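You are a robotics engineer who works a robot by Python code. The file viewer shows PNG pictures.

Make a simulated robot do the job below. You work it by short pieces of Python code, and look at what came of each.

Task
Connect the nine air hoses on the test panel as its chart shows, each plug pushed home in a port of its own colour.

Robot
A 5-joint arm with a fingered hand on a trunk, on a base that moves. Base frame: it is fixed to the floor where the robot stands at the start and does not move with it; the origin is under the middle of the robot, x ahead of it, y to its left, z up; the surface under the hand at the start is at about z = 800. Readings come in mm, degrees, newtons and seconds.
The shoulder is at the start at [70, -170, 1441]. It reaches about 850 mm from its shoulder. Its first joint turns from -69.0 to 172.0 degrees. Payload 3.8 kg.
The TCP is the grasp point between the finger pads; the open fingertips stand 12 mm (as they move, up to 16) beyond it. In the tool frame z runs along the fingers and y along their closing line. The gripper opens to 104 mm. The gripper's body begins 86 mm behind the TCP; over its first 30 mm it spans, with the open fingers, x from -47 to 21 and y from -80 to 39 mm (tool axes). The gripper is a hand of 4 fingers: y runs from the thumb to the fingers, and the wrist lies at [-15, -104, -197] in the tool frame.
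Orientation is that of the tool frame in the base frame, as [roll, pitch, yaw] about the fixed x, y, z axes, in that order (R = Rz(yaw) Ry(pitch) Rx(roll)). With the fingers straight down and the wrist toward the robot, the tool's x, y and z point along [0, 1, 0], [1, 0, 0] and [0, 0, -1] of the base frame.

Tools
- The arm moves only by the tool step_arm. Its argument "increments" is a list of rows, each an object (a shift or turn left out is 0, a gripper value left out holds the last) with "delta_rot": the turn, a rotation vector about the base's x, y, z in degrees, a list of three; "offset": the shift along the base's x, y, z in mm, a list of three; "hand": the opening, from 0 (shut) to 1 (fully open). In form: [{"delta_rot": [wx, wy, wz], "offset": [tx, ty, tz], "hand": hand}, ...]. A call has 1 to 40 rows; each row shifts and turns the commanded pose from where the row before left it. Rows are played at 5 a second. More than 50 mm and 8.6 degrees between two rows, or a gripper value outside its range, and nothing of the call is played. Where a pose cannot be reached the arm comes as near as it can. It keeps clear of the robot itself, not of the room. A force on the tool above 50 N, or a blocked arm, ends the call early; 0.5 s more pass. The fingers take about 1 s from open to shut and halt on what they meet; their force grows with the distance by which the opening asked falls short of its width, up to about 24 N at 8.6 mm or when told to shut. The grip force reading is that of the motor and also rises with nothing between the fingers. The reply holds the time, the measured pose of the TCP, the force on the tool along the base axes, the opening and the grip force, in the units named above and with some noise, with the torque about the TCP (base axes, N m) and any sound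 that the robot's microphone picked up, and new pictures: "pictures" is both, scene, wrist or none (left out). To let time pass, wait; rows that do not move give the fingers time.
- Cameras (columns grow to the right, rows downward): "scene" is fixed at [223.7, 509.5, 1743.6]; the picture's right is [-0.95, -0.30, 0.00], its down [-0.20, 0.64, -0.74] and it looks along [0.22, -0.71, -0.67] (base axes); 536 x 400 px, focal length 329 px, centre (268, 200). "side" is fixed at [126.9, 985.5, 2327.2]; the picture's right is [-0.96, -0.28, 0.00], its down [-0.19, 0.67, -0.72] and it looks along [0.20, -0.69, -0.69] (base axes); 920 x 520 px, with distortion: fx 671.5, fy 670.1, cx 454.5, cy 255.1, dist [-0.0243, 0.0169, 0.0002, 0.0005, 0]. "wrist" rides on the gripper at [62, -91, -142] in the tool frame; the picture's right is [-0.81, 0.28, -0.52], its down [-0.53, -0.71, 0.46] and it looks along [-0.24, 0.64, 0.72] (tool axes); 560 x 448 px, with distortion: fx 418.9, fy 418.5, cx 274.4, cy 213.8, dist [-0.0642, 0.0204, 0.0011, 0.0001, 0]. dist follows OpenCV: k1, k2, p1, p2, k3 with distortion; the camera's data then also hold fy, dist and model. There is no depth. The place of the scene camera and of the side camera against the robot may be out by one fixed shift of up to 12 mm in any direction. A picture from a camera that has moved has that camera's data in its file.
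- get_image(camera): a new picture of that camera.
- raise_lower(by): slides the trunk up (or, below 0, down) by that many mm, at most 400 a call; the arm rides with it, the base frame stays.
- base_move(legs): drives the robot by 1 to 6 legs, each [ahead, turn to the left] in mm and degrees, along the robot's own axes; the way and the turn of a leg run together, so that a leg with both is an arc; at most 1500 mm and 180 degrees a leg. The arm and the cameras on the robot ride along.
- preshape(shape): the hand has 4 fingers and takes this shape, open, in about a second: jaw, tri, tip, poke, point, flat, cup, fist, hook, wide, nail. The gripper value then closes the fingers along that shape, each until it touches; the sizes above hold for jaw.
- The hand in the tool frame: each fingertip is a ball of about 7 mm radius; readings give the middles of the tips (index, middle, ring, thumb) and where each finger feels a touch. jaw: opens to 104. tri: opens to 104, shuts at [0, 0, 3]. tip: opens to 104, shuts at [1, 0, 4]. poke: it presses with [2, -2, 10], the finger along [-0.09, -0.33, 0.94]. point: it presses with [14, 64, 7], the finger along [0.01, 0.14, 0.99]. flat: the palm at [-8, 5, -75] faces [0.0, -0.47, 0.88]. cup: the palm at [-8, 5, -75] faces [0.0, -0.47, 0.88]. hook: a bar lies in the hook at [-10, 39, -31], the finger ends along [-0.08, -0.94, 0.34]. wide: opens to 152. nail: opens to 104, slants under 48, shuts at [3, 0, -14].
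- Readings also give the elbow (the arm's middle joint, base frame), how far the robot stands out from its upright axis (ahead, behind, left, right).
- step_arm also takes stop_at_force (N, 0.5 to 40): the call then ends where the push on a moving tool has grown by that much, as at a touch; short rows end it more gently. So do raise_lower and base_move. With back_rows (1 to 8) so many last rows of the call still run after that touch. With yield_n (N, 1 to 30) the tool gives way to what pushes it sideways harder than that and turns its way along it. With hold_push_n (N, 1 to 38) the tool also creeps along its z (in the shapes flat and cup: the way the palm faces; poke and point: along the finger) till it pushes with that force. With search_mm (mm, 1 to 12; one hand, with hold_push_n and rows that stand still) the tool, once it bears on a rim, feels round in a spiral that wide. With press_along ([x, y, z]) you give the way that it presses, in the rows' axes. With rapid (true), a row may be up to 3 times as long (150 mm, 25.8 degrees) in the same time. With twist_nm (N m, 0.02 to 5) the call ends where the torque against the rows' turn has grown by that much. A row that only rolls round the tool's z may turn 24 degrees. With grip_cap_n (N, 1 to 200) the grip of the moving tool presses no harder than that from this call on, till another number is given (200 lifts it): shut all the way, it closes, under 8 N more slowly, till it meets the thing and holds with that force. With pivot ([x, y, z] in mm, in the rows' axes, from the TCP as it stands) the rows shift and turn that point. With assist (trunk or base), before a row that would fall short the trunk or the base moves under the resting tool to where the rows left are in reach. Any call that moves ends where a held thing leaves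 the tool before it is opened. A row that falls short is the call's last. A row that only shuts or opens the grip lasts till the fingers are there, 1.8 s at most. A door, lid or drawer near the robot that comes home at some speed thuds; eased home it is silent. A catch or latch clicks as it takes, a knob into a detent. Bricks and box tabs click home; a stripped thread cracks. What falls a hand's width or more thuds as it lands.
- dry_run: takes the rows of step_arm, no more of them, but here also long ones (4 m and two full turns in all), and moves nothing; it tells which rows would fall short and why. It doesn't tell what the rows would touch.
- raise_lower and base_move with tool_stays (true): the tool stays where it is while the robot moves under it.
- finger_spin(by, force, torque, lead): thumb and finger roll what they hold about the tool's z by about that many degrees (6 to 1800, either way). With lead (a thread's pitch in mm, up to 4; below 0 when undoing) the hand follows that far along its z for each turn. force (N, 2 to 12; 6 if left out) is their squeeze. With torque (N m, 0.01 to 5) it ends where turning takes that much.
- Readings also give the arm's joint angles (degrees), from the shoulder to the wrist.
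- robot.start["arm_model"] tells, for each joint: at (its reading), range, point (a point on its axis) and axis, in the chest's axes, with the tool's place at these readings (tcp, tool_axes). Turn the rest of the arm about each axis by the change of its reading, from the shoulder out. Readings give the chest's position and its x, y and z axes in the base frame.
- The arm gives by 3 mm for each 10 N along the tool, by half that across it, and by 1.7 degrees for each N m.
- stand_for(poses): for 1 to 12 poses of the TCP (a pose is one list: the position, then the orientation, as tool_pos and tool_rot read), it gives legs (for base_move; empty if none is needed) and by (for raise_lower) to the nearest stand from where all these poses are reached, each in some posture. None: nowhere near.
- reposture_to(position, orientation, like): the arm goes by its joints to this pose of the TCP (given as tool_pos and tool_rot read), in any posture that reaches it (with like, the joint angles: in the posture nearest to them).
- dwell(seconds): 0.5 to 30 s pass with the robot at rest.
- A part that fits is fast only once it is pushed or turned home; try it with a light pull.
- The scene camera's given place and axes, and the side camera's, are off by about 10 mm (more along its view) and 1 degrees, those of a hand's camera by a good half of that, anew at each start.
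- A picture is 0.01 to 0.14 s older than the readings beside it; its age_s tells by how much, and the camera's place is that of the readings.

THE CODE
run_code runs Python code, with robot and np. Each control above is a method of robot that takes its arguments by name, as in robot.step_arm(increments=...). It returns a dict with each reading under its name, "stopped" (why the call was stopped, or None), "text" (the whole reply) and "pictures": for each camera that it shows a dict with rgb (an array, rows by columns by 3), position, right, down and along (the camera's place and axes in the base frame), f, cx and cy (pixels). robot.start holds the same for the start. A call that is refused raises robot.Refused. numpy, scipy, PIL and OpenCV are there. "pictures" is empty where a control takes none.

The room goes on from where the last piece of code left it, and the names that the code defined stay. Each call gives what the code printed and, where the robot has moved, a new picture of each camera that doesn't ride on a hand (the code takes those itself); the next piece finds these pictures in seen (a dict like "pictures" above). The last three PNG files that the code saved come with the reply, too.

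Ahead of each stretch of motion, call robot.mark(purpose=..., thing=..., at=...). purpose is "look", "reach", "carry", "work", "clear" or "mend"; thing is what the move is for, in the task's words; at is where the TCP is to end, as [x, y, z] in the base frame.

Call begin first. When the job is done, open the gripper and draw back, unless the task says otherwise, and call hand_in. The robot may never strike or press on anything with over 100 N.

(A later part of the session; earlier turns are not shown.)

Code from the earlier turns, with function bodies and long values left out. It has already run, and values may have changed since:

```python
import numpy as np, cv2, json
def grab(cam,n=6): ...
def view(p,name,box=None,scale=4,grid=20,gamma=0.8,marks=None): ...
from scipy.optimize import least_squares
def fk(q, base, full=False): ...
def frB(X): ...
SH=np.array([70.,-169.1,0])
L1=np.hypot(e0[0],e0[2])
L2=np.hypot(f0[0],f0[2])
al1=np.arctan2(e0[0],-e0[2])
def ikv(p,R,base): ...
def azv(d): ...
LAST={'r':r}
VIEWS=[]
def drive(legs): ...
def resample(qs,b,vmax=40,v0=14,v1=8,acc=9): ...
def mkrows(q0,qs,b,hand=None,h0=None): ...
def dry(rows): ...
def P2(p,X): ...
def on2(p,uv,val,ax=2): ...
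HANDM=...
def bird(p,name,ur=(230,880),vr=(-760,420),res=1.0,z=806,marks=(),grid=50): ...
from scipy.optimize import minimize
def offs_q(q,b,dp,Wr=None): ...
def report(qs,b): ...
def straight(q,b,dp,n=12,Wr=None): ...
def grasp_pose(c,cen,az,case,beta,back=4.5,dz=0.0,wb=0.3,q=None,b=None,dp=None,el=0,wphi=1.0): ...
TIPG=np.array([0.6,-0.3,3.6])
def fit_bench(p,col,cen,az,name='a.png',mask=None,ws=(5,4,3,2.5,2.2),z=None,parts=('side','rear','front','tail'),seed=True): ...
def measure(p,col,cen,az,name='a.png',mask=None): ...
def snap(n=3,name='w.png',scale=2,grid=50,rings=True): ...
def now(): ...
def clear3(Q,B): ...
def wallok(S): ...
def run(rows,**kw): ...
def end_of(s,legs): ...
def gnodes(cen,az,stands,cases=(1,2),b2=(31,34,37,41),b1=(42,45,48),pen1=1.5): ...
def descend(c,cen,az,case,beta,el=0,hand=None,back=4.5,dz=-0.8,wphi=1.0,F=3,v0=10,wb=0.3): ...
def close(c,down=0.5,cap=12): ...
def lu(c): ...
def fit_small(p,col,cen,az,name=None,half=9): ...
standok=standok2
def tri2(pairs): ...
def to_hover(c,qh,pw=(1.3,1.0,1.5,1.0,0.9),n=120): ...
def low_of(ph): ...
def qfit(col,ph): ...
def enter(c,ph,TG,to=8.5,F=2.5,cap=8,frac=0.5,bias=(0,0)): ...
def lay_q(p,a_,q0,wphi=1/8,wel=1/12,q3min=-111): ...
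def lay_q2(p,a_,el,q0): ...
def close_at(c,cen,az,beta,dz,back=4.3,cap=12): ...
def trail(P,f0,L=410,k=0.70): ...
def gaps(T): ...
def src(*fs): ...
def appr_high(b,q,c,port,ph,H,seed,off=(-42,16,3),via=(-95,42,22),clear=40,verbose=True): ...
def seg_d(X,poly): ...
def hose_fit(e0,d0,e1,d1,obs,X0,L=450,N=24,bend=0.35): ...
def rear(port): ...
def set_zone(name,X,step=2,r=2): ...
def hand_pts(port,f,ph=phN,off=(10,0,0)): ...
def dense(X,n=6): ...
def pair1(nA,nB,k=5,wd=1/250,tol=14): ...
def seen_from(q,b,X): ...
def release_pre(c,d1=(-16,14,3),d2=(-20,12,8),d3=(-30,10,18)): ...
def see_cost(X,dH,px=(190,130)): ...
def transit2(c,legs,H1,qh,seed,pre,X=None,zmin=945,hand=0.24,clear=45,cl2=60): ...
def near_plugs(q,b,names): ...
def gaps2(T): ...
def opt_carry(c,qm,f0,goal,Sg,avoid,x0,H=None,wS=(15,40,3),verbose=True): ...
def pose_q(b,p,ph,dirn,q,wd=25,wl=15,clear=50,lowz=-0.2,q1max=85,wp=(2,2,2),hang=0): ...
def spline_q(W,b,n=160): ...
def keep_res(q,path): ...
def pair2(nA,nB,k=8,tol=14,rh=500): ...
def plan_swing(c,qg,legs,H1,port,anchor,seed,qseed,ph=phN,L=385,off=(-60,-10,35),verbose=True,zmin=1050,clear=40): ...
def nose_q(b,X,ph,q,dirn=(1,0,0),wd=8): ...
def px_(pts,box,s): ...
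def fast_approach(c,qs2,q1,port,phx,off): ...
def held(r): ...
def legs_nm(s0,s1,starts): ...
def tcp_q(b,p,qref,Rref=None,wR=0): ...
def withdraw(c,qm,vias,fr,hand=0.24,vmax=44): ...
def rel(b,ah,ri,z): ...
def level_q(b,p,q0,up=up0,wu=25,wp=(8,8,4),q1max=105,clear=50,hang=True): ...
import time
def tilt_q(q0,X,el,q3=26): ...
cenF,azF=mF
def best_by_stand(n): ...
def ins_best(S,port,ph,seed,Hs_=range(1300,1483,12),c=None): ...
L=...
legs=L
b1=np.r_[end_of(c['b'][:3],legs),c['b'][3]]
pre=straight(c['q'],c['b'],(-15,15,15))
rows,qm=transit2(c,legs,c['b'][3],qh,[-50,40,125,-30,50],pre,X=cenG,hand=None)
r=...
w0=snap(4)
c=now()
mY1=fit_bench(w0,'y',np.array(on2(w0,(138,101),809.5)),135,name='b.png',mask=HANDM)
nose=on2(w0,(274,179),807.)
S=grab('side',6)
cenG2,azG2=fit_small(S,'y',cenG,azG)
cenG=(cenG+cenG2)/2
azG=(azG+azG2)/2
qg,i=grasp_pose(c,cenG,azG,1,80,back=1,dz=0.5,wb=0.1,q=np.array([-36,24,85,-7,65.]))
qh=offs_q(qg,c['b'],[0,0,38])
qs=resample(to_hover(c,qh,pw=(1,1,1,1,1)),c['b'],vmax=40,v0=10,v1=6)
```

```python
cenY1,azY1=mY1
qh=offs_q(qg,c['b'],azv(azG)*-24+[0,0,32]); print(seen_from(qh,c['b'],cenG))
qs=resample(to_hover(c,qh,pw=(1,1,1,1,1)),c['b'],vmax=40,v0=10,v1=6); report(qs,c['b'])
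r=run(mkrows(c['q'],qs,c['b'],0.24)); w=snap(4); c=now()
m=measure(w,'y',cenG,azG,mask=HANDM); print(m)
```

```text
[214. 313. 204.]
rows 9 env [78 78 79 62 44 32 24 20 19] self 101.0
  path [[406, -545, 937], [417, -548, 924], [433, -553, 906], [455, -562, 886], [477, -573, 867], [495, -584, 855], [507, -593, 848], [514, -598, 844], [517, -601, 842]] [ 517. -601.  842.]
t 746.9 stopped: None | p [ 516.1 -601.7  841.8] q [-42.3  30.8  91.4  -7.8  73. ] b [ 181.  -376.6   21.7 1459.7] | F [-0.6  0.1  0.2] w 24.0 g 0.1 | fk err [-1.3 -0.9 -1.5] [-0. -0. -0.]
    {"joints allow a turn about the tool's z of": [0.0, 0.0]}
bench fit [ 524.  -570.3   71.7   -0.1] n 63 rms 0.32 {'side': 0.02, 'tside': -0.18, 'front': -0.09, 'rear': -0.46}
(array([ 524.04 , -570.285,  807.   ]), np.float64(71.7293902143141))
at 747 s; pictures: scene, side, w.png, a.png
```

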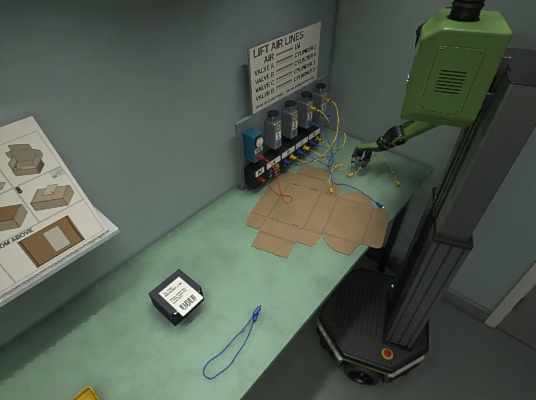

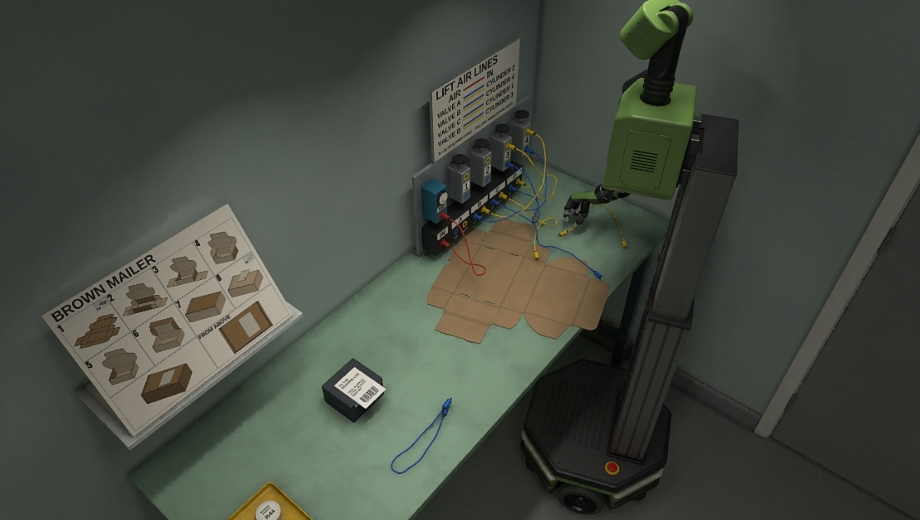

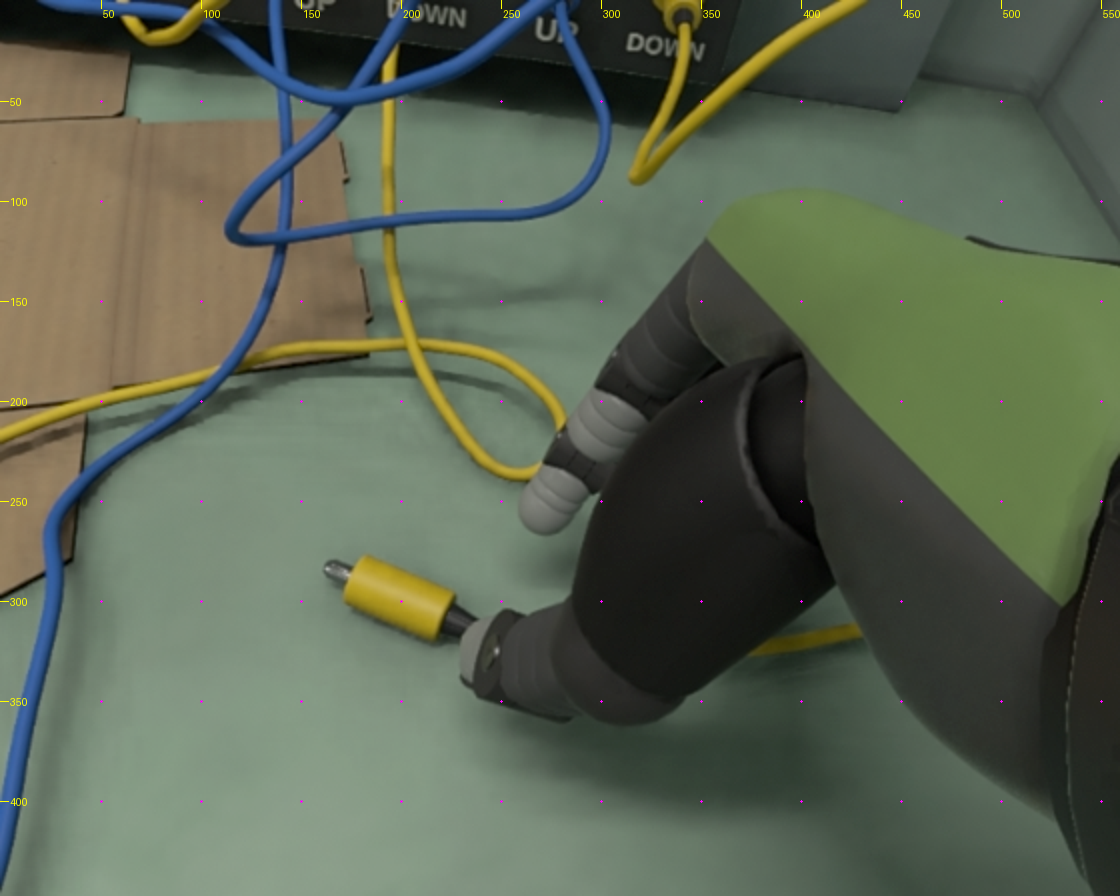

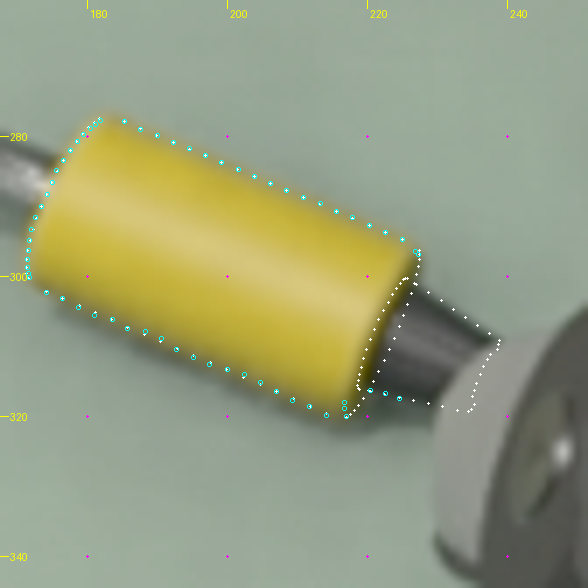

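```python
cenG,azG=m
robot.mark(purpose='reach',thing='yellow plug (pinch to turn it)',at=list(frB(cenG)))
c,w=descend(c,cenG,azG,1,80,back=1,dz=0.5,F=2.5,wb=0.1)
c,w=close(c,down=0.8,cap=10); view(w,'w.png',(150,200,370,400),4)
b=c['b']; Rg=c['Rt']; dT=Rg.T@azv(azG); q=c['q']; Wq=[q]
for p,a in(((512,-574,812),58),((494,-586,814),35),((482,-604,816),8),((487,-619,817),-14),((503,-626,817),-19)):
    q,ph_,e=lay_q2(np.array(p,float),a,0,q); Wq.append(q); print(a,q.round(),ph_,e,[float(x[0].round()) for x in clear3(q,b)])
qs=resample(spline_q(Wq,b),b,vmax=34,v0=8,v1=6); report(qs,b)
```

```text
{'e': 0.0, 'beta': 59.2, 'phi': -0.4, 'yaw': 0.9} [26.0, 49.0, 124.0, 138.0]
t 749.6 stopped: stopped in row 7: the force on the tool changed by as much as was asked; the commanded pose now lies on the row's line, as far along as the tool got | p [ 522.4 -573.6  812.1] q [-36.2  23.5  81.4   0.6  71.8] b [ 181.  -376.6   21.7 1459.6] | F [ 0.3 -0.6  0.9] w 24.0 g 0.0 | fk err [-1.6 -0.5 -1. ] [ 0.  -0.1 -0. ]
    {'touch': [None, None, None, [-4.5, -21.4, 11.6]], "joints allow a turn about the tool's z of": [0.0, 0.0], 'stopped in row 7': "the force on the tool changed by as much as was asked; the commanded pose now lies on the row's line, as far along as the tool got"}
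t 751.3 stopped: None | p [ 524.3 -573.4  812.4] q [-36.   23.4  81.2   0.7  71.7] b [ 180.7 -376.4   21.7 1459.7] | F [-0.8  0.2  2.2] w 8.2 g 9.9 | fk err [-0.4 -1.1 -0.4] [-0.  0. -0.]
    {'mean force': [-0.21, 0.07, 2.84], 'touch': [[1.0, 4.6, 4.7], None, None, [-0.5, -8.9, 5.4]], "joints allow a turn about the tool's z of": [0.0, 0.0]}
   tips [1.3, 10.5, 4.4] [0.1, -13.6, 3.1]
58 [-38.  24.  88. -14.  88.] -12.1 0.0 [24.0, 66.0, 119.0, 138.0]
35 [-41.  24.  92. -25. 113.] -24.9 0.0 [19.0, 101.0, 115.0, 137.0]
8 [-43.  23.  93. -29. 142.] -37.0 0.0 [14.0, 130.0, 112.0, 136.0]
-14 [-44.  23.  92. -25. 167.] -48.6 0.0 [7.0, 128.0, 113.0, 135.0]
-19 [-42.  24.  91. -26. 173.] -50.4 0.0 [6.0, 115.0, 113.0, 138.0]
rows 21 env [-10 -10  -9  -8  -7  -7  -6  -6  -6  -5  -5  -4  -4  -3  -3  -2  -2  -2  -2  -2  -2] self 134.0
  path [[524, -572, 813], [515, -575, 814], [502, -581, 816], [491, -591, 817], [483, -601, 818], [479, -611, 819], [485, -620, 819]] [ 500. -625.  818.]
at 751 s; pictures: scene, side, w.png
```

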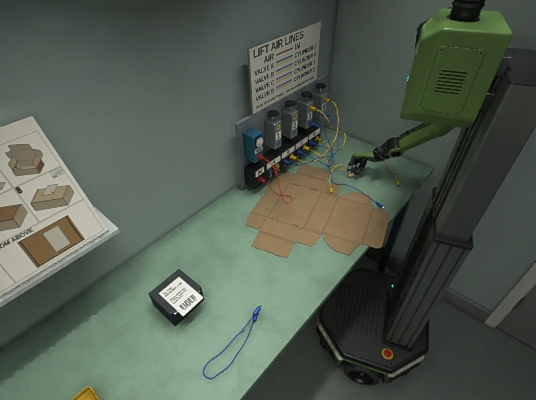

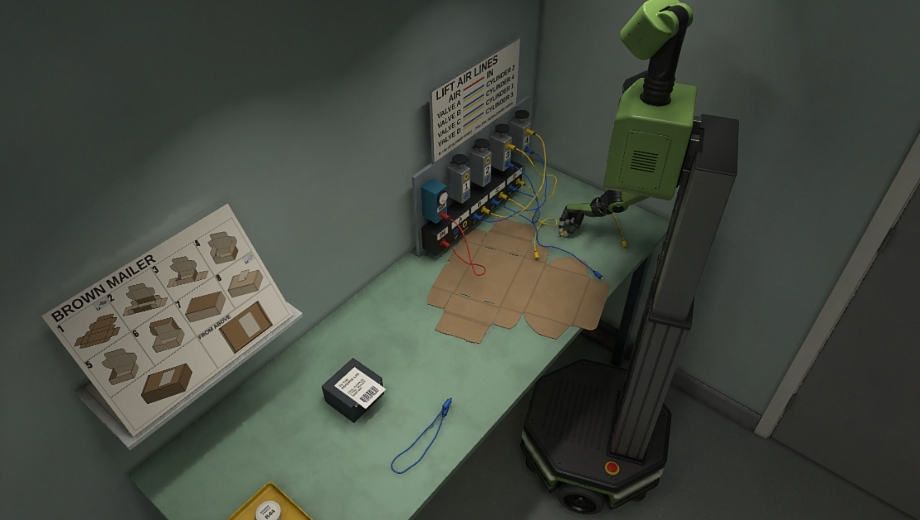

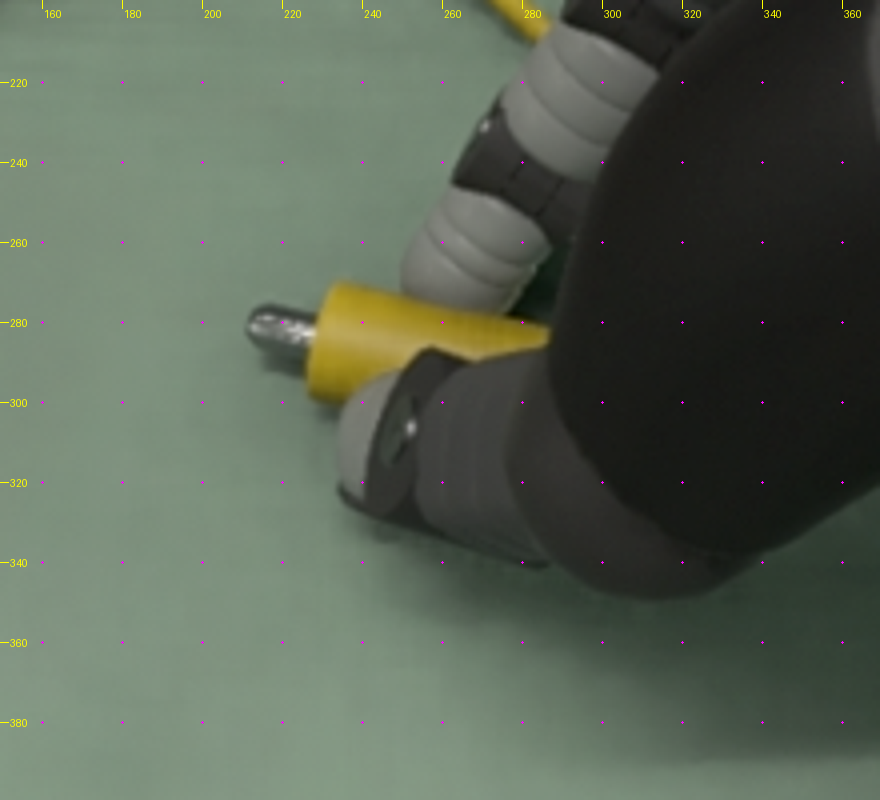

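```python
def lay_q3(p,a_,q0,wel=0.6,wph=0.5):
    def res(q):
        P,R=fk(q,b); R=c['dR']@R; tip=P+c['dp']+R@TIPG; d=R@dT; yaw=np.degrees(np.arctan2(d[1],d[0]))
        return np.r_[(tip-p)*2,2*((yaw-a_+180)%360-180),wel*np.degrees(np.arcsin(d[2])),wph*np.degrees(np.arcsin(R[2,1])),3*max(0,-112-q[3]),3*max(0,abs(q[4])-165)]
    q=least_squares(res,q0).x; P,R=fk(q,b); R=c['dR']@R; d=R@dT; T=P+c['dp']+np.array([[1.3,13,4.4],[0.1,-17,3.1]])@R.T
    print(a_,q.round(),'az',np.degrees(np.arctan2(d[1],d[0])).round(),'el',np.degrees(np.arcsin(d[2])).round(),'phi',np.degrees(np.arcsin(R[2,1])).round(),'tips z',T[:,2].round(),'nose z',(P+c['dp']+R@TIPG+24*d)[2].round(),[float(x[0].round()) for x in clear3(q,b)]); return q
q=c['q']; Wq=[q]
for p,a in(((512,-574,813),58),((494,-586,816),35),((482,-604,818),8),((487,-619,818),-13),((503,-626,817),-17)):
    q=lay_q3(np.array(p,float),a,q); Wq.append(q)
print(TIPG)
```

```text
58 [-38.  24.  87. -11.  87.] az 58.0 el 1.0 phi -11.0 tips z [810. 816.] nose z 814.0 [25.0, 66.0, 118.0, 139.0]
35 [-40.  24.  95. -31. 110.] az 36.0 el -4.0 phi -24.0 tips z [810. 823.] nose z 815.0 [22.0, 99.0, 115.0, 138.0]
8 [-39.  22. 100. -54. 133.] az 8.0 el -13.0 phi -27.0 tips z [812. 826.] nose z 813.0 [24.0, 117.0, 125.0, 131.0]
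-13 [-34.  21. 100. -69. 149.] az -13.0 el -17.0 phi -23.0 tips z [812. 825.] nose z 811.0 [26.0, 101.0, 140.0, 126.0]
-17 [-31.  21.  98. -72. 151.] az -17.0 el -17.0 phi -22.0 tips z [812. 824.] nose z 810.0 [26.0, 86.0, 144.0, 130.0]
[ 0.6 -0.3  3.6]
at 751 s; pictures: none, as the robot has not moved
```

```python
Wq[-1]=lay_q3(np.array((503,-626,814.)),-18,Wq[-1])
qs=resample(spline_q(Wq,b),b,vmax=34,v0=8,v1=6); rows=mkrows(c['q'],qs,b); print(len(rows),dry(rows))
robot.mark(purpose='carry',thing='yellow plug: turn it on the bench to point at the panel',at=list(frB([503,-626,814])))
r=run(rows,stop_at_force=6)
if held(r):
    c=now(); robot.mark(purpose='clear',thing='yellow plug',at=list(frB([480,-620,860])))
    q1=offs_q(c['q'],c['b'],[-22,7,36]); qs=resample(np.linspace(c['q'],q1,20),c['b'],vmax=25,v0=7,v1=8)
    r=run([{'hand':0.24}]+mkrows(c['q'],qs,c['b'])); w0=snap(4); c=now()
```

```text
-18 [-30.  21.  97. -72. 152.] az -18.0 el -17.0 phi -21.0 tips z [809. 821.] nose z 807.0 [23.0, 84.0, 146.0, 129.0]
21 every row is in reach
t 756.2 stopped: None | p [ 500.7 -626.6  815.8] q [-30.3  20.8  96.8 -71.9 151.9] b [ 181.2 -376.6   21.7 1459.7] | F [ 0.2 -0.  -0.4] w 10.0 g 4.9 | fk err [-1.4 -0.4 -0.8] [ 0.1  0.  -0.1]
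    {'touch': [[0.0, 5.7, 5.4], None, None, [-0.1, -8.5, 4.2]], "joints allow a turn about the tool's z of": [0.0, 0.0]}
t 758.6 stopped: None | p [ 476.9 -618.8  851.3] q [-36.1  21.8 107.6 -77.5 154.1] b [ 180.9 -376.5   21.6 1459.7] | F [0.9 0.  0.3] w 24.2 g 0.1 | fk err [-1.8  0.9 -1.1] [ 0.1 -0.1  0. ]
    {"joints allow a turn about the tool's z of": [0.0, 0.0]}
at 759 s; pictures: scene, side, w.png
```

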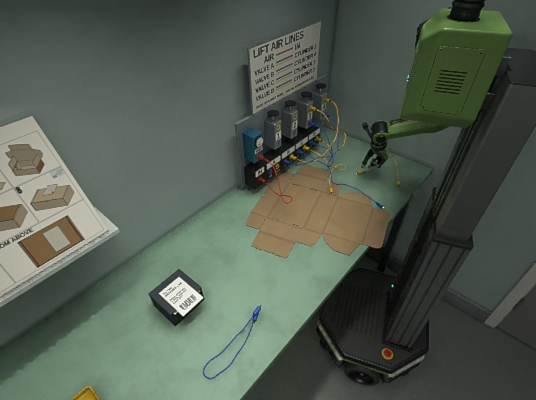

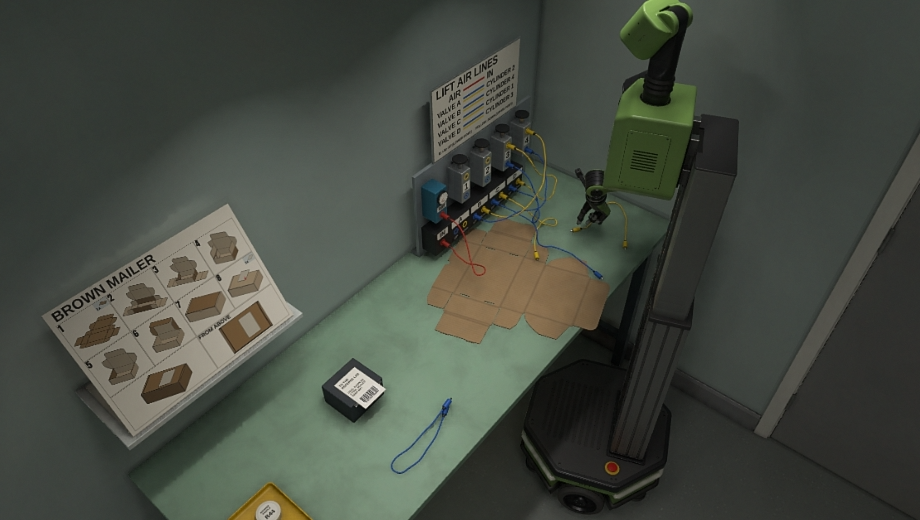

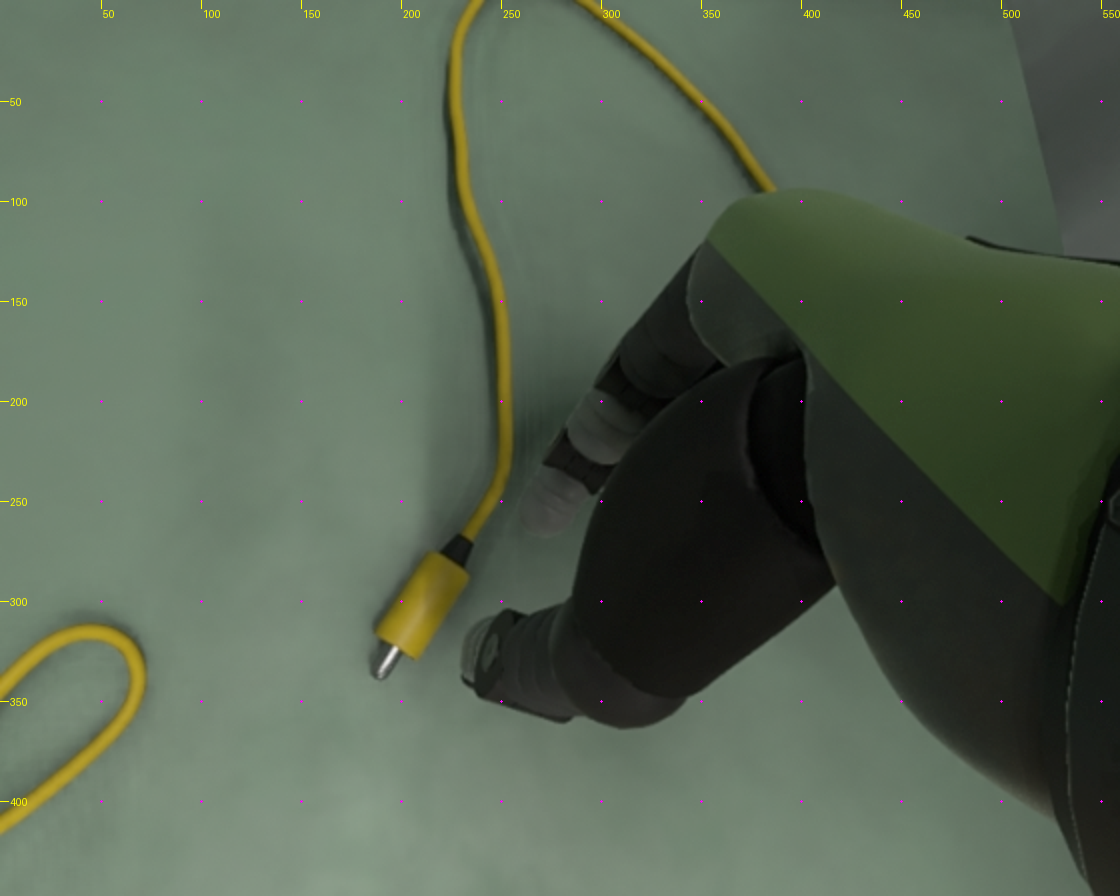

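```python
X0=on2(w0,(211,302),807.); n_=on2(w0,(189,337),807.); a0=np.degrees(np.arctan2(*(n_-X0)[[1,0]]))
m=measure(w0,'y',X0,a0,mask=HANDM); print(m)
print(on2(w0,[(233,268),(251,235),(251,160),(232,100),(227,40),(240,0),(290,0),(350,50),(385,95)],802.).round())
S=grab('side',6); bird(S,'c.png',ur=(240,880),vr=(-880,-200),res=0.8)
```

```text
bench fit [ 499.1 -614.6   57.2   -0.2] n 89 rms 0.25 {'front': 0.28, 'tside': -0.09, 'tend': 0.05, 'side': -0.06, 'rear': 0.27}
(array([ 499.087, -614.616,  807.   ]), np.float64(57.21257494357271))
[[ 487. -634.  802.]
 [ 476. -653.  802.]
 [ 476. -700.  802.]
 [ 488. -740.  802.]
 [ 491. -785.  802.]
 [ 483. -820.  802.]
 [ 447. -826.  802.]
 [ 404. -789.  802.]
 [ 381. -755.  802.]]
at 759 s; pictures: a.png, c.png
```

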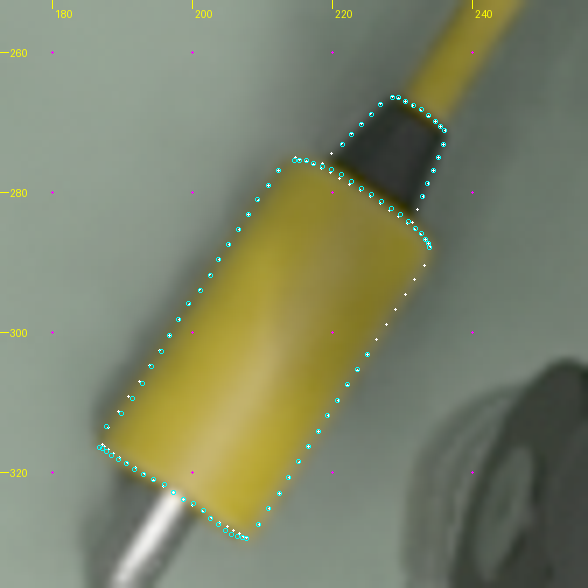

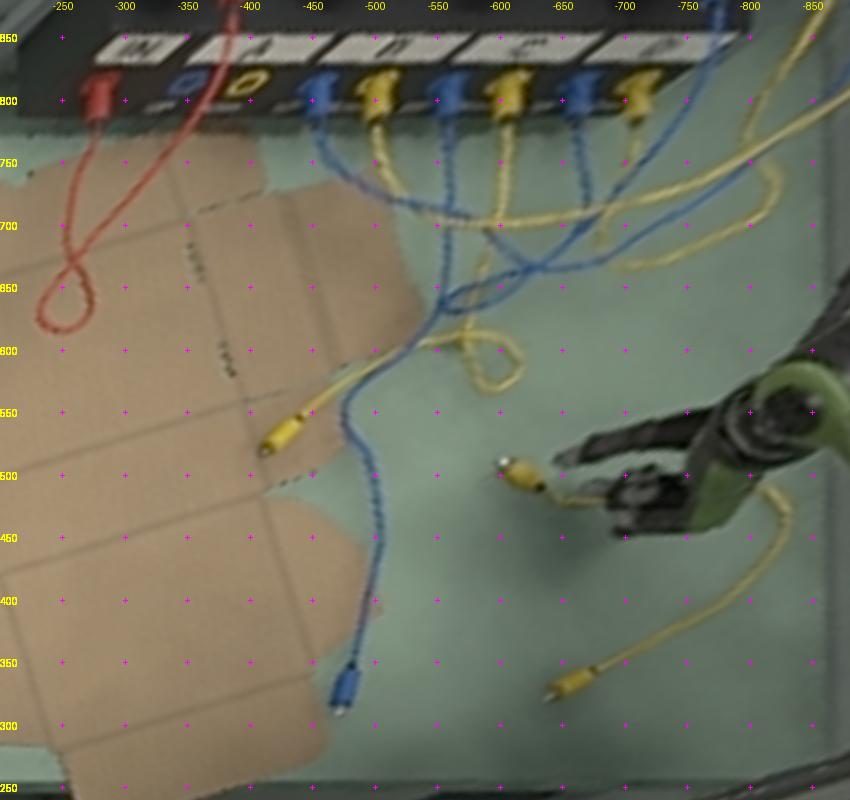

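```python
cenG,azG=m
st2=np.array([(u,v,ps) for u in range(0,261,20) for v in range(-560,-259,20) for ps in range(40,141,5)],float); st2=st2[standok(st2)]; print(len(st2))
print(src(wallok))
for az in(57,50,40,30,20):
    n=gnodes(cenG,az,st2,cases=(2,),b2=(30,32)); print(az,None if n is None else len(n['S']))
    if n is not None:
        for j in np.argsort(n['cs'])[:3]: print('   ',n['S'][j],n['H'][j],n['Q'][j].round(),n['x'][j],n['cs'][j].round(2),n['hf'][j].round(),n['hz'][j].round())
```

```text
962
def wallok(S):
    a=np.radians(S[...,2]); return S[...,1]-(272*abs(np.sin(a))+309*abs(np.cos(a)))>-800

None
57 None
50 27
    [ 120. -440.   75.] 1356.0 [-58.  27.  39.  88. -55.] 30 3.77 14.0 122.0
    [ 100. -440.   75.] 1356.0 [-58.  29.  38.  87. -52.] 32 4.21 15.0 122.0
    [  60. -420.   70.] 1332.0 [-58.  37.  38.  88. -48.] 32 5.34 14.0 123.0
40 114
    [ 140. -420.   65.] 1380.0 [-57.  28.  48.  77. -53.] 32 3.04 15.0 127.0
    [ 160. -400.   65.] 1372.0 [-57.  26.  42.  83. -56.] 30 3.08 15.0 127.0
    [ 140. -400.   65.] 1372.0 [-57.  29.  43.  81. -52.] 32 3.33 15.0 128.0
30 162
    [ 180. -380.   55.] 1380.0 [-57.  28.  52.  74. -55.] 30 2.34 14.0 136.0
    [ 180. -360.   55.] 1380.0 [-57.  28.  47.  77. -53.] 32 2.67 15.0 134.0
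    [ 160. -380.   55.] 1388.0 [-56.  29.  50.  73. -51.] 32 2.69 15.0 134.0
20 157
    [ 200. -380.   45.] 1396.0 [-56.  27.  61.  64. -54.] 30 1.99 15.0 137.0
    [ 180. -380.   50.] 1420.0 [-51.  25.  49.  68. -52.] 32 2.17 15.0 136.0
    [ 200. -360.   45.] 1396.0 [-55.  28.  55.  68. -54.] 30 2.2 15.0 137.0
at 759 s; pictures: none, as the robot has not moved
```

```python
wB=[v_ for v_ in VIEWS if abs(v_['r']['time_s']-723.9)<0.3][-1]
before=on2(wB,[(174,163),(150,207),(125,250),(100,295),(88,335),(80,380),(83,412),(105,426),(150,418),(205,392)],802.); print(before.round())
wC=[v_ for v_ in VIEWS if abs(v_['r']['time_s']-746.9)<0.3][-1]; print(on2(wC,[(237,314),(375,325),(430,315)],803.).round())
print(on2(S,[(626,239),(626,228),(625,215),(622,206),(616,202)],802.).round())
view(S,'a.png',(555,180,645,260),10,grid=10)
```

```text
[[ 345. -669.  802.]
 [ 375. -700.  802.]
 [ 402. -731.  802.]
 [ 429. -760.  802.]
 [ 454. -777.  802.]
 [ 483. -792.  802.]
 [ 505. -797.  802.]
 [ 520. -786.  802.]
 [ 528. -755.  802.]
 [ 528. -711.  802.]]
[[ 519. -590.  803.]
 [ 521. -665.  803.]
 [ 530. -697.  803.]]
[[ 345. -686.  802.]
 [ 372. -736.  802.]
 [ 409. -794.  802.]
 [ 442. -831.  802.]
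 [ 470. -838.  802.]]
at 759 s; pictures: a.png
```

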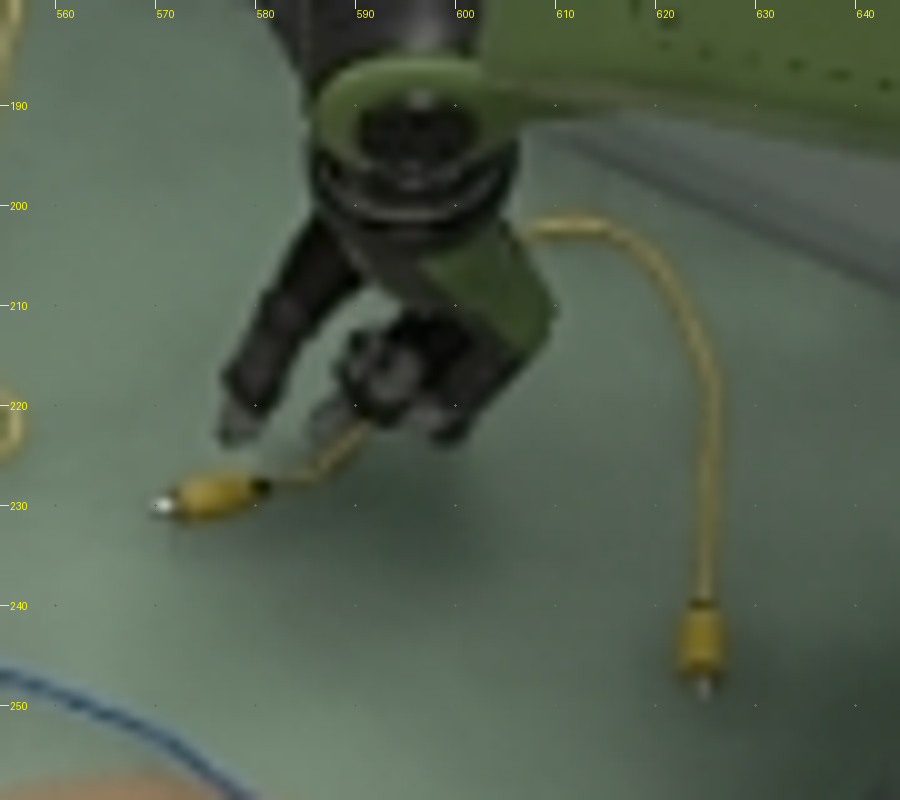

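```python
from scipy.interpolate import splprep,splev
NSEG=18
def rod_from(cF,aF,pts,cG,aG):
    P=np.array([cF[:2]-21*azv(aF)[:2],cF[:2]-30*azv(aF)[:2]]+[p[:2] for p in pts]+[cG[:2]-30*azv(aG)[:2],cG[:2]-21*azv(aG)[:2]]); tck,u_=splprep(P.T,s=6,k=3); X=np.array(splev(np.linspace(0,1,400),tck)).T; s=np.r_[0,np.cumsum(np.linalg.norm(np.diff(X,axis=0),axis=1))]
    Y=np.c_[np.interp(np.linspace(0,s[-1],NSEG+1),s,X[:,0]),np.interp(np.linspace(0,s[-1],NSEG+1),s,X[:,1])]; print('len',s[-1].round())
    d=np.diff(Y,axis=0); ang=np.unwrap(np.r_[np.radians(aF+180),np.arctan2(d[:,1],d[:,0]),np.radians(aG)]); return np.r_[cG[:2],ang],s[-1]/NSEG
def rod_nodes(x,l):
    a=x[2:]; e=np.c_[np.cos(a),np.sin(a)]; Ls=np.r_[21,np.full(NSEG,l),21]; seg=e*Ls[:,None]; N=x[:2]-np.r_[np.cumsum(seg[::-1],0)[::-1],[[0,0]]]   # F centre ... G centre
    return N,e,Ls
def rod_step(x0,l,par,hold=None):
    k,tf,mp=par; N0,e0,Ls=rod_nodes(x0,l); th0=np.diff(x0[2:]); n=len(Ls); w=np.r_[mp,np.ones(n-1),mp]; w[1]=w[-2]=0.2; w[2]=w[-3]=0.5
    if hold is not None: w[-1]=0; w[-4:-1]=[0.6,0.1,0]
    sc_=np.r_[1,1,np.full(n,0.02)]
    def f(z):
        x=x0+z*sc_
        if hold is not None: x=x.copy(); x[:2]=hold[:2]; x[-1]=hold[2]
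        N,e,_=rod_nodes(x,l); D=N-N0; r=np.sqrt((D**2).sum(1)+0.05**2); th=np.diff(x[2:]); dt=th-th0; rt=np.sqrt(dt**2+0.002**2); da=(x[2:]-x0[2:])[[0,-1]]; ra=np.sqrt(da**2+0.002**2); wa=w[[0,-1]]*5
        E=(w*r).sum()+0.5*k*(th**2).sum()+tf*rt.sum()+(wa*ra).sum(); gN=D*(w/r)[:,None]; g=np.zeros_like(x); g[:2]=gN.sum(0); cs=np.cumsum(gN,0)[:-1]
        g[2:]=-(cs*np.c_[-e[:,1],e[:,0]]).sum(1)*Ls; m=k*th+tf*dt/rt; g[3:]+=m; g[2:-1]-=m; g[[2,-1]]+=wa*da/ra
        if hold is not None: g[:2]=0; g[-1]=0
        return E,g*sc_
    z=minimize(f,np.zeros_like(x0),jac=True,method='BFGS',options=dict(maxiter=400,gtol=1e-3)).x; x=x0+z*sc_
    if hold is not None: x[:2]=hold[:2]; x[-1]=hold[2]
    return x
def rod_run(x,l,par,way,step=10):
    W_=np.array([[x[0],x[1],np.degrees(x[-1])]]+[[p[0],p[1],p[2]+np.round((np.degrees(x[-1])-way[0][2])/360)*360] for p in way],float); s=np.r_[0,np.cumsum(np.linalg.norm(np.diff(W_,axis=0)*[1,1,0.8],axis=1))]
    for t in np.linspace(0,s[-1],int(s[-1]/step)+2)[1:]:
        h=[np.interp(t,s,W_[:,j]) for j in range(3)]; x=rod_step(x,l,par,[h[0],h[1],np.radians(h[2])])
    xh=x
    for i in range(2): x=rod_step(x,l,par)
    return xh,x
xb,l0=rod_from(np.array([334,-653.4]),131,list(before[1:])+[(530,-697),(521,-665)],np.array([524,-570.3]),71.7)
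aft=[(372,-736),(381,-755),(404,-789),(447,-826),(483,-820),(491,-785),(488,-740),(476,-700),(476,-656)]
cF2,aF2=fit_small(S,'y',np.array([332,-655,807.]),120)
xa,l1=rod_from(cF2,aF2,aft,cenG,azG); print(np.degrees(np.diff(xb[2:])).round(),np.degrees(np.diff(xa[2:])).round())
way0=[(512,-574,58),(494,-586,35),(482,-604,8),(487,-619,-13),(503,-626,-18)]; Na=rod_nodes(xa,l1)[0]; t0=time.time()
for par in[(60,20,4),(150,50,4),(150,20,4),(400,130,4),(400,50,4),(1000,300,4),(1000,130,8)]:
    xh,x=rod_run(xb,l0,par,way0); N=rod_nodes(x,l0)[0]; print(par,'G',N[-1].round(),np.degrees(x[-1]).round()%360,'err',np.linalg.norm(N-Na,axis=1).mean().round(1),'apex',N[N[:,1].argmin()].round(),round(time.time()-t0,1))
```

```text
len 427.0
small fit [ 334.6 -658.2  117.8] 3.345
len 417.0
[  2.  -2.  -0.   2.   4.   5.   7.   8.  23.  52.  30.   7.   1.   6.  10.  -0. -10. -21.  -3.] [ -1.  -2.   0.   3.   5.   4.   7.  17.  29.  40.  37.  13.   8.   7.  -1.  -9. -14. -20.  -5.]
(60, 20, 4) G [ 503. -626.] 342.0 err 33.4 apex [ 486. -795.] 0.2
(150, 50, 4) G [ 503. -626.] 343.0 err 32.0 apex [ 486. -795.] 0.5
(150, 20, 4) G [ 504. -623.] 351.0 err 32.3 apex [ 486. -795.] 0.7
(400, 130, 4) G [ 503. -615.] 6.0 err 30.9 apex [ 486. -795.] 1.0
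(400, 50, 4) G [ 497. -602.] 29.0 err 32.5 apex [ 486. -793.] 1.2
(1000, 300, 4) G [ 497. -598.] 35.0 err 23.6 apex [ 474. -805.] 1.5
(1000, 130, 8) G [ 501. -597.] 32.0 err 29.4 apex [ 480. -797.] 1.8
at 759 s; pictures: none, as the robot has not moved
```

```python
res_=[]
for k in(1000,2000,4000,8000,16000):
  for rt in(0.15,0.3,0.45,0.6):
    for mp in(3,10,30):
        par=(k,k*rt,mp); x0=rod_step(xb,l0,par); e0=np.linalg.norm(rod_nodes(x0,l0)[0]-rod_nodes(xb,l0)[0],axis=1).mean()
        xh,x=rod_run(x0,l0,par,way0,step=14); N=rod_nodes(x,l0)[0]; e=np.linalg.norm(N-Na,axis=1).mean(); res_.append((e+e0+0.3*abs((np.degrees(x[-1])-57+180)%360-180),par,e0.round(1),e.round(1),N[-1].round(),np.degrees(x[-1]).round()%360,N[N[:,1].argmin()].round(),np.degrees(x[2]).round()%360-180))
for r_ in sorted(res_,key=lambda r:r[0])[:12]: print(r_)
```

```text
(np.float64(24.742366307317795), (2000, 300.0, 10), np.float64(4.8), np.float64(15.2), array([ 510., -598.]), np.float64(41.0), array([ 442., -818.]), np.float64(108.0))
(np.float64(26.466097668051276), (2000, 600.0, 10), np.float64(0.9), np.float64(13.4), array([ 508., -610.]), np.float64(17.0), array([ 447., -818.]), np.float64(112.0))
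(np.float64(28.74705408490941), (1000, 300.0, 3), np.float64(0.2), np.float64(23.6), array([ 495., -596.]), np.float64(41.0), array([ 474., -806.]), np.float64(125.0))
(np.float64(29.707946327631074), (2000, 900.0, 10), np.float64(0.1), np.float64(13.5), array([ 505., -617.]), np.float64(3.0), array([ 446., -818.]), np.float64(113.0))
(np.float64(30.34568963544511), (1000, 450.0, 3), np.float64(0.1), np.float64(19.7), array([ 499., -607.]), np.float64(22.0), array([ 469., -809.]), np.float64(123.0))
(np.float64(30.426945396216816), (2000, 600.0, 30), np.float64(0.4), np.float64(13.0), array([ 503., -626.]), np.float64(0.0), array([ 443., -822.]), np.float64(111.0))
(np.float64(31.117834218388076), (2000, 900.0, 30), np.float64(0.1), np.float64(11.6), array([ 503., -626.]), np.float64(352.0), array([ 447., -821.]), np.float64(113.0))
(np.float64(31.899122093086014), (2000, 1200.0, 30), np.float64(0.1), np.float64(10.9), array([ 503., -626.]), np.float64(347.0), array([ 448., -821.]), np.float64(114.0))
(np.float64(32.159648771405266), (1000, 600.0, 3), np.float64(0.0), np.float64(17.1), array([ 502., -615.]), np.float64(7.0), array([ 466., -812.]), np.float64(122.0))
(np.float64(32.22899784328227), (2000, 300.0, 3), np.float64(5.0), np.float64(26.6), array([ 505., -586.]), np.float64(55.0), array([ 438., -814.]), np.float64(121.0))
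(np.float64(33.18105679013769), (2000, 300.0, 30), np.float64(4.1), np.float64(18.0), array([ 503., -626.]), np.float64(20.0), array([ 426., -829.]), np.float64(104.0))
(np.float64(37.54339102035605), (1000, 150.0, 3), np.float64(2.9), np.float64(31.4), array([ 483., -580.]), np.float64(68.0), array([ 480., -798.]), np.float64(127.0))
at 759 s; pictures: none, as the robot has not moved
```

```python
def wallok2(S): return S[...,1]>-462
def standok3(s,umax=265):
    s=np.asarray(s); c_=np.cos(np.radians(s[...,2])); n=np.sin(np.radians(s[...,2])); ok=s[...,0]<umax
    for x,y in((-272,100),(-272,-100),(-110,100),(-110,-100)): ok=ok&(s[...,0]+c_*x-n*y<205)
    return ok&wallok2(s)
print(LAST['r'].get('stands out'))
st3=np.array([(u,v,ps) for u in range(60,261,20) for v in range(-460,-279,20) for ps in range(0,91,5)],float); st3=st3[standok3(st3)]
for X in([505,-600,807],[540,-560,807],[545,-630,807],[585,-655,807]):
  for az in(35,20,5):
    n=gnodes(X,az,st3,cases=(2,),b2=(30,))
    if n is None: print(X,az,None); continue
    j=np.argmin(n['cs']); ok=wallok(n['S']); j2=np.argmin(np.where(ok,n['cs'],99)); print(X,az,n['S'][j],n['H'][j],n['cs'][j].round(1),n['hz'][j].round(),'|',n['S'][j2],n['H'][j2],n['cs'][j2].round(1))
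pars=[(2000,300,10),(1000,300,3),(2000,600,6),(1400,200,6)]
ways={'A':[(450,-570,80),(410,-545,60),(450,-560,0),(520,-600,-25),(548,-630,-25)],
      'B':[(430,-560,90),(370,-545,60),(430,-555,0),(500,-580,-20),(530,-600,-20)],
      'C':[(545,-630,10),(585,-655,-20)],
      'D':[(470,-540,80),(430,-480,60),(480,-520,-20),(545,-630,-30)],
      'E':[(400,-580,100),(340,-560,60),(420,-560,0),(520,-590,-20)]}
for nm,wy in ways.items():
    for par in pars:
        xh,x=rod_run(xa,l1,par,wy,step=14); N=rod_nodes(x,l1)[0]; d=N[-4]-N[-9]; print(nm,par,'G',N[-1].round(),np.degrees(x[-1]).round()%360,'leg',np.degrees(np.arctan2(d[1],d[0])).round(),'apex',N[N[:,1].argmin()].round(),'F',N[0].round(),np.degrees(x[2]).round()%360-180)
```

```text
[272.0, 272.0, 309.0, 385.0]
Traceback (most recent call last):
  File "code144", line 5, in gnodes
    out=grasp_cands(np.array(cen,float),az,cs,stands,betas=b2 if cs==2 else b1,beta0=32 if cs==2 else 42)
  File "code51", line 15, in grasp_cands
    cst,Hb,Qb,_=cands(p,[(R,0)],stands)
                ~~~~~^^^^^^^^^^^^^^^^^^
  File "code15", line 6, in cands
    Q,E,OK=ikv(p,R,g); Q=Q[0];E=E[0]; OK=OK[0]&((Q>QR[:,0]+marg)&(Q<QR[:,1]-marg)).all(-1)&(Q[...,2]>30)&(Q[...,1]<q1max)
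           ~~~^^^^^^^
  File "code6", line 15, in ikv
    wx=e0[0]+L2*np.sin(al2+q3); wz=-e0[2]+L2*np.cos(al2+q3)
       ~~^^^
IndexError: invalid index to scalar variable.
at 759 s; pictures: none, as the robot has not moved
```

```python
import linecache,types,dis
_,_,Pz_,Az_=fk([0,0,0,0,0],(0,0,0,0),True); e0=Pz_[2]-SH
print(L1,np.hypot(e0[0],e0[2]),L2,np.linalg.norm((Pz_[3]-Pz_[2])[[0,2]]),al1,np.arctan2(e0[0],-e0[2]))
c=now(); p_,R_=fk(c['q'],c['b']); print(c['q'],ikv(p_,R_,c['b'])[0][0].round(1))
def gl_used():
    used={}
    def walk(co,nm):
        for ins in dis.get_instructions(co):
            if ins.opname=='LOAD_GLOBAL': used.setdefault(ins.argval,set()).add(nm)
        for k_ in co.co_consts:
            if isinstance(k_,types.CodeType): walk(k_,nm)
    for nm,f_ in list(globals().items()):
        if isinstance(f_,types.FunctionType) and f_.__code__.co_filename.startswith('code'): walk(f_.__code__,nm)
    return {k_:v_ for k_,v_ in used.items() if k_ in globals() and not callable(globals()[k_]) and not isinstance(globals()[k_],types.ModuleType)}
U_=gl_used(); print({k_:sorted(v_)[:4] for k_,v_ in U_.items() if len(k_)<=4})
```

```text
340.7724128580788 340.7724128580788 285.00309355102985 285.00309355102985 0.08711021173803321 0.08711021173803321
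[-36.1  21.8 107.6 -77.5 154.1] [-36.1  21.8 107.6 -77.5 154.1]
{'px': ['C2', 'scp', 'sdp'], 'JP': ['fk', 'fkv'], 'JA': ['fk', 'fkv'], 'Q0': ['fk', 'fkv'], 'T0': ['fk', 'fkv'], 'R0': ['fk', 'fkv'], 'TH': ['cur', 'frB', 'toB'], 'w_t': ['ikv'], 'SH': ['ikv'], 'a_t': ['ikv'], 'n_t': ['ikv'], 'L1': ['ikv'], 'L2': ['ikv'], 'al1': ['ikv'], 'al2': ['ikv'], 'e0': ['ikv'], 'QR': ['cands', 'check', 'feasGrid', 'feasH'], 'Zb': ['descend_path', 'dirv', 'fit_small', 'grasp'], 'Hs': ['cands', 'feasGrid', 'feasH'], 'c': ['f', 'lay_q', 'lay_q2', 'lay_q3'], 'Vs': ['fmap', 'sheet'], 'PSs': ['fmap', 'sheet'], 'Ub': ['onU'], 'LAST': ['cur', 'rec'], 'RB': ['camof', 'cur', 'fkfull', 'toolpose_raw'], 'JI': ['cur', 'fkfull'], 'BOX': ['clear3', 'clearv', 'sdist'], 'HS': ['clear3', 'clearv', 'hand_pts', 'near_plugs'], 'LOG': ['now', 'rec', 'snap', 'ygrip_avg'], 'ANG': ['cylpts'], 'NRM': ['sil_res'], 'CAL': ['camof', 'camtool', 'run_ba'], 'HEp': ['camof', 'camtool', 'resid', 'run_ba'], 'HER': ['camof', 'camtool', 'resid', 'run_ba'], 'CAMS': ['getp'], 'ORD': ['portxyz'], 'PK': ['resid', 'unpack'], 'PCEN': ['resid'], 'PL': ['near_plugs', 'resid'], 'CK': ['resid'], 'CARD': ['resid', 'run_ba'], 'POBS': ['resid', 'run_ba'], 'TIPG': ['grasp', 'grasp_cands', 'grasp_pose', 'hover_q'], 'PLEN': ['plug_poly'], 'PRAD': ['plug_poly'], 'PORT': ['aim', 'appr_high', 'cam_off', 'carry_path'], 'DIM': ['fit_bench', 'fit_free', 'rs'], 'dk': ['rs'], 'obs': ['rs'], 'NOSE': ['fit_held', 'held_guess', 'look', 'ph_nom'], 'TH1': ['fit_held', 'look'], 'TH2': ['fit_held', 'look', 'qfit'], 'LAB': ['run_ba'], 'PC2': ['run_ba'], 'PP': ['run_ba'], 'sd0': ['run_ba'], 'VOFF': ['run_ba'], 'G': ['localG'], 'HS2': ['vsIN'], 'HS3': ['vs3'], 'a': ['ring'], 'PIN': ['step_lu'], 'TG': ['step_lu'], 'Gc': ['feas'], 'b': ['lay_q', 'lay_q2',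 'lay_q3', 'tilt_q'], 'dT': ['lay_q', 'lay_q2', 'lay_q3'], 'lowv': ['plan_swing', 'pose_q'], 'HANG': ['level_q'], 'IT': ['tilt_q'], 'NSEG': ['rod_from', 'rod_nodes']}
at 759 s; pictures: none, as the robot has not moved
```

```python
import copy
KEEP={k_:copy.deepcopy(globals()[k_]) for k_ in['JP','JA','Q0','T0','R0','TH','w_t','SH','a_t','n_t','L1','L2','al1','al2','e0','QR','Zb','Hs','HS','RB','JI','TIPG','lowv','HEp','HER','NOSE','TH1','TH2','ANG','NRM']}
def guard():
    for k_,v_ in KEEP.items(): globals()[k_]=copy.deepcopy(v_)
for X in([505,-600,807],[540,-560,807],[545,-630,807],[585,-655,807]):
  for az in(35,20,5):
    n=gnodes(X,az,st3,cases=(2,),b2=(30,))
    if n is None: print(X,az,None); continue
    j=np.argmin(n['cs']); ok=wallok(n['S']); j2=np.argmin(np.where(ok,n['cs'],99)); print(X,az,n['S'][j],n['H'][j],n['cs'][j].round(1),n['hz'][j].round(),'|',n['S'][j2],n['H'][j2],n['cs'][j2].round(1))
pars=[(2000,300,10),(1000,300,3),(2000,600,6),(1400,200,6)]
ways={'A':[(450,-570,80),(410,-545,60),(450,-560,0),(520,-600,-25),(548,-630,-25)],
      'B':[(430,-560,90),(370,-545,60),(430,-555,0),(500,-580,-20),(530,-600,-20)],
      'C':[(545,-630,10),(585,-655,-20)],
      'D':[(470,-540,80),(430,-480,60),(480,-520,-20),(545,-630,-30)],
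      'E':[(400,-580,100),(340,-560,60),(420,-560,0),(520,-590,-20)]}
def try_ways(ways):
  for nm,wy in ways.items():
    for par in pars:
        xh,x=rod_run(xa,l1,par,wy,step=14); N=rod_nodes(x,l1)[0]; d=N[-4]-N[-9]; print(nm,par,'G',N[-1].round(),np.degrees(x[-1]).round()%360,'leg',np.degrees(np.arctan2(d[1],d[0])).round(),'apex',N[N[:,1].argmin()].round(),'F',N[0].round(),np.degrees(x[2]).round()%360-180)
try_ways(ways)
```

```text
[505, -600, 807] 35 [ 160. -460.   65.] 1420.0 1.7 120.0 | [ 160. -400.   60.] 1388.0 2.4
[505, -600, 807] 20 [ 180. -460.   55.] 1460.0 1.0 129.0 | [ 200. -380.   45.] 1396.0 1.9
[505, -600, 807] 5 [ 220. -440.   40.] 1452.0 0.5 128.0 | [ 220. -380.   40.] 1460.0 1.1
[540, -560, 807] 35 [ 160. -460.   65.] 1428.0 1.8 76.0 | [ 160. -420.   65.] 1420.0 2.4
[540, -560, 807] 20 [ 180. -460.   55.] 1460.0 0.9 88.0 | [ 180. -380.   50.] 1428.0 1.9
[540, -560, 807] 5 [ 200. -440.   40.] 1444.0 0.5 93.0 | [ 220. -380.   40.] 1460.0 0.7
[545, -630, 807] 35 [ 180. -380.   55.] 1356.0 4.1 92.0 | [ 180. -380.   55.] 1356.0 4.1
[545, -630, 807] 20 [ 180. -460.   50.] 1428.0 2.1 99.0 | [ 200. -380.   45.] 1396.0 2.8
[545, -630, 807] 5 [ 220. -460.   40.] 1460.0 0.6 92.0 | [ 220. -380.   35.] 1428.0 1.8
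[585, -655, 807] 35 None
[585, -655, 807] 20 [ 200. -380.   45.] 1388.0 4.5 65.0 | [ 200. -380.   45.] 1388.0 4.5
[585, -655, 807] 5 [ 220. -460.   40.] 1460.0 1.3 61.0 | [ 220. -380.   35.] 1428.0 2.5
A (2000, 300, 10) G [ 553. -622.] 351.0 leg 76.0 apex [ 405. -805.] F [ 333. -659.] 94.0
A (1000, 300, 3) G [ 549. -622.] 347.0 leg 84.0 apex [ 416. -801.] F [ 296. -671.] 123.0
A (2000, 600, 6) G [ 551. -619.] 357.0 leg 79.0 apex [ 424. -800.] F [ 274. -673.] 127.0
A (1400, 200, 6) G [ 551. -621.] 347.0 leg 78.0 apex [ 417. -800.] F [ 333. -659.] 100.0
B (2000, 300, 10) G [ 534. -592.] 356.0 leg 84.0 apex [ 395. -794.] F [ 332. -659.] 97.0
B (1000, 300, 3) G [ 531. -592.] 351.0 leg 91.0 apex [ 423. -787.] F [ 284. -680.] 132.0
B (2000, 600, 6) G [ 532. -590.] 358.0 leg 87.0 apex [ 407. -786.] F [ 261. -683.] 136.0
B (1400, 200, 6) G [ 532. -592.] 351.0 leg 85.0 apex [ 405. -790.] F [ 332. -659.] 102.0
C (2000, 300, 10) G [ 591. -647.] 8.0 leg 71.0 apex [ 441. -821.] F [ 333. -659.] 111.0
C (1000, 300, 3) G [ 587. -648.] 359.0 leg 75.0 apex [ 448. -822.] F [ 332. -658.] 117.0
C (2000, 600, 6) G [ 589. -648.] 359.0 leg 73.0 apex [ 443. -818.] F [ 324. -656.] 118.0
C (1400, 200, 6) G [ 590. -644.] 10.0 leg 72.0 apex [ 444. -821.] F [ 333. -659.] 113.0
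D (2000, 300, 10) G [ 550. -623.] 343.0 leg 73.0 apex [ 399. -798.] F [ 328. -660.] 84.0
D (1000, 300, 3) G [ 547. -618.] 346.0 leg 84.0 apex [ 415. -802.] F [ 279. -689.] 130.0
D (2000, 600, 6) G [ 549. -618.] 348.0 leg 82.0 apex [ 405. -796.] F [ 267. -682.] 132.0
D (1400, 200, 6) G [ 549. -620.] 341.0 leg 74.0 apex [ 386. -793.] F [ 323. -662.] 92.0
E (2000, 300, 10) G [ 523. -581.] 359.0 leg 85.0 apex [ 394. -793.] F [ 332. -659.] 95.0
E (1000, 300, 3) G [ 521. -583.] 352.0 leg 90.0 apex [ 394. -785.] F [ 276. -682.] 133.0
E (2000, 600, 6) G [ 522. -582.] 357.0 leg 84.0 apex [ 393. -781.] F [ 244. -686.] 137.0
E (1400, 200, 6) G [ 522. -582.] 355.0 leg 87.0 apex [ 404. -790.] F [ 332. -659.] 101.0
at 759 s; pictures: none, as the robot has not moved
```

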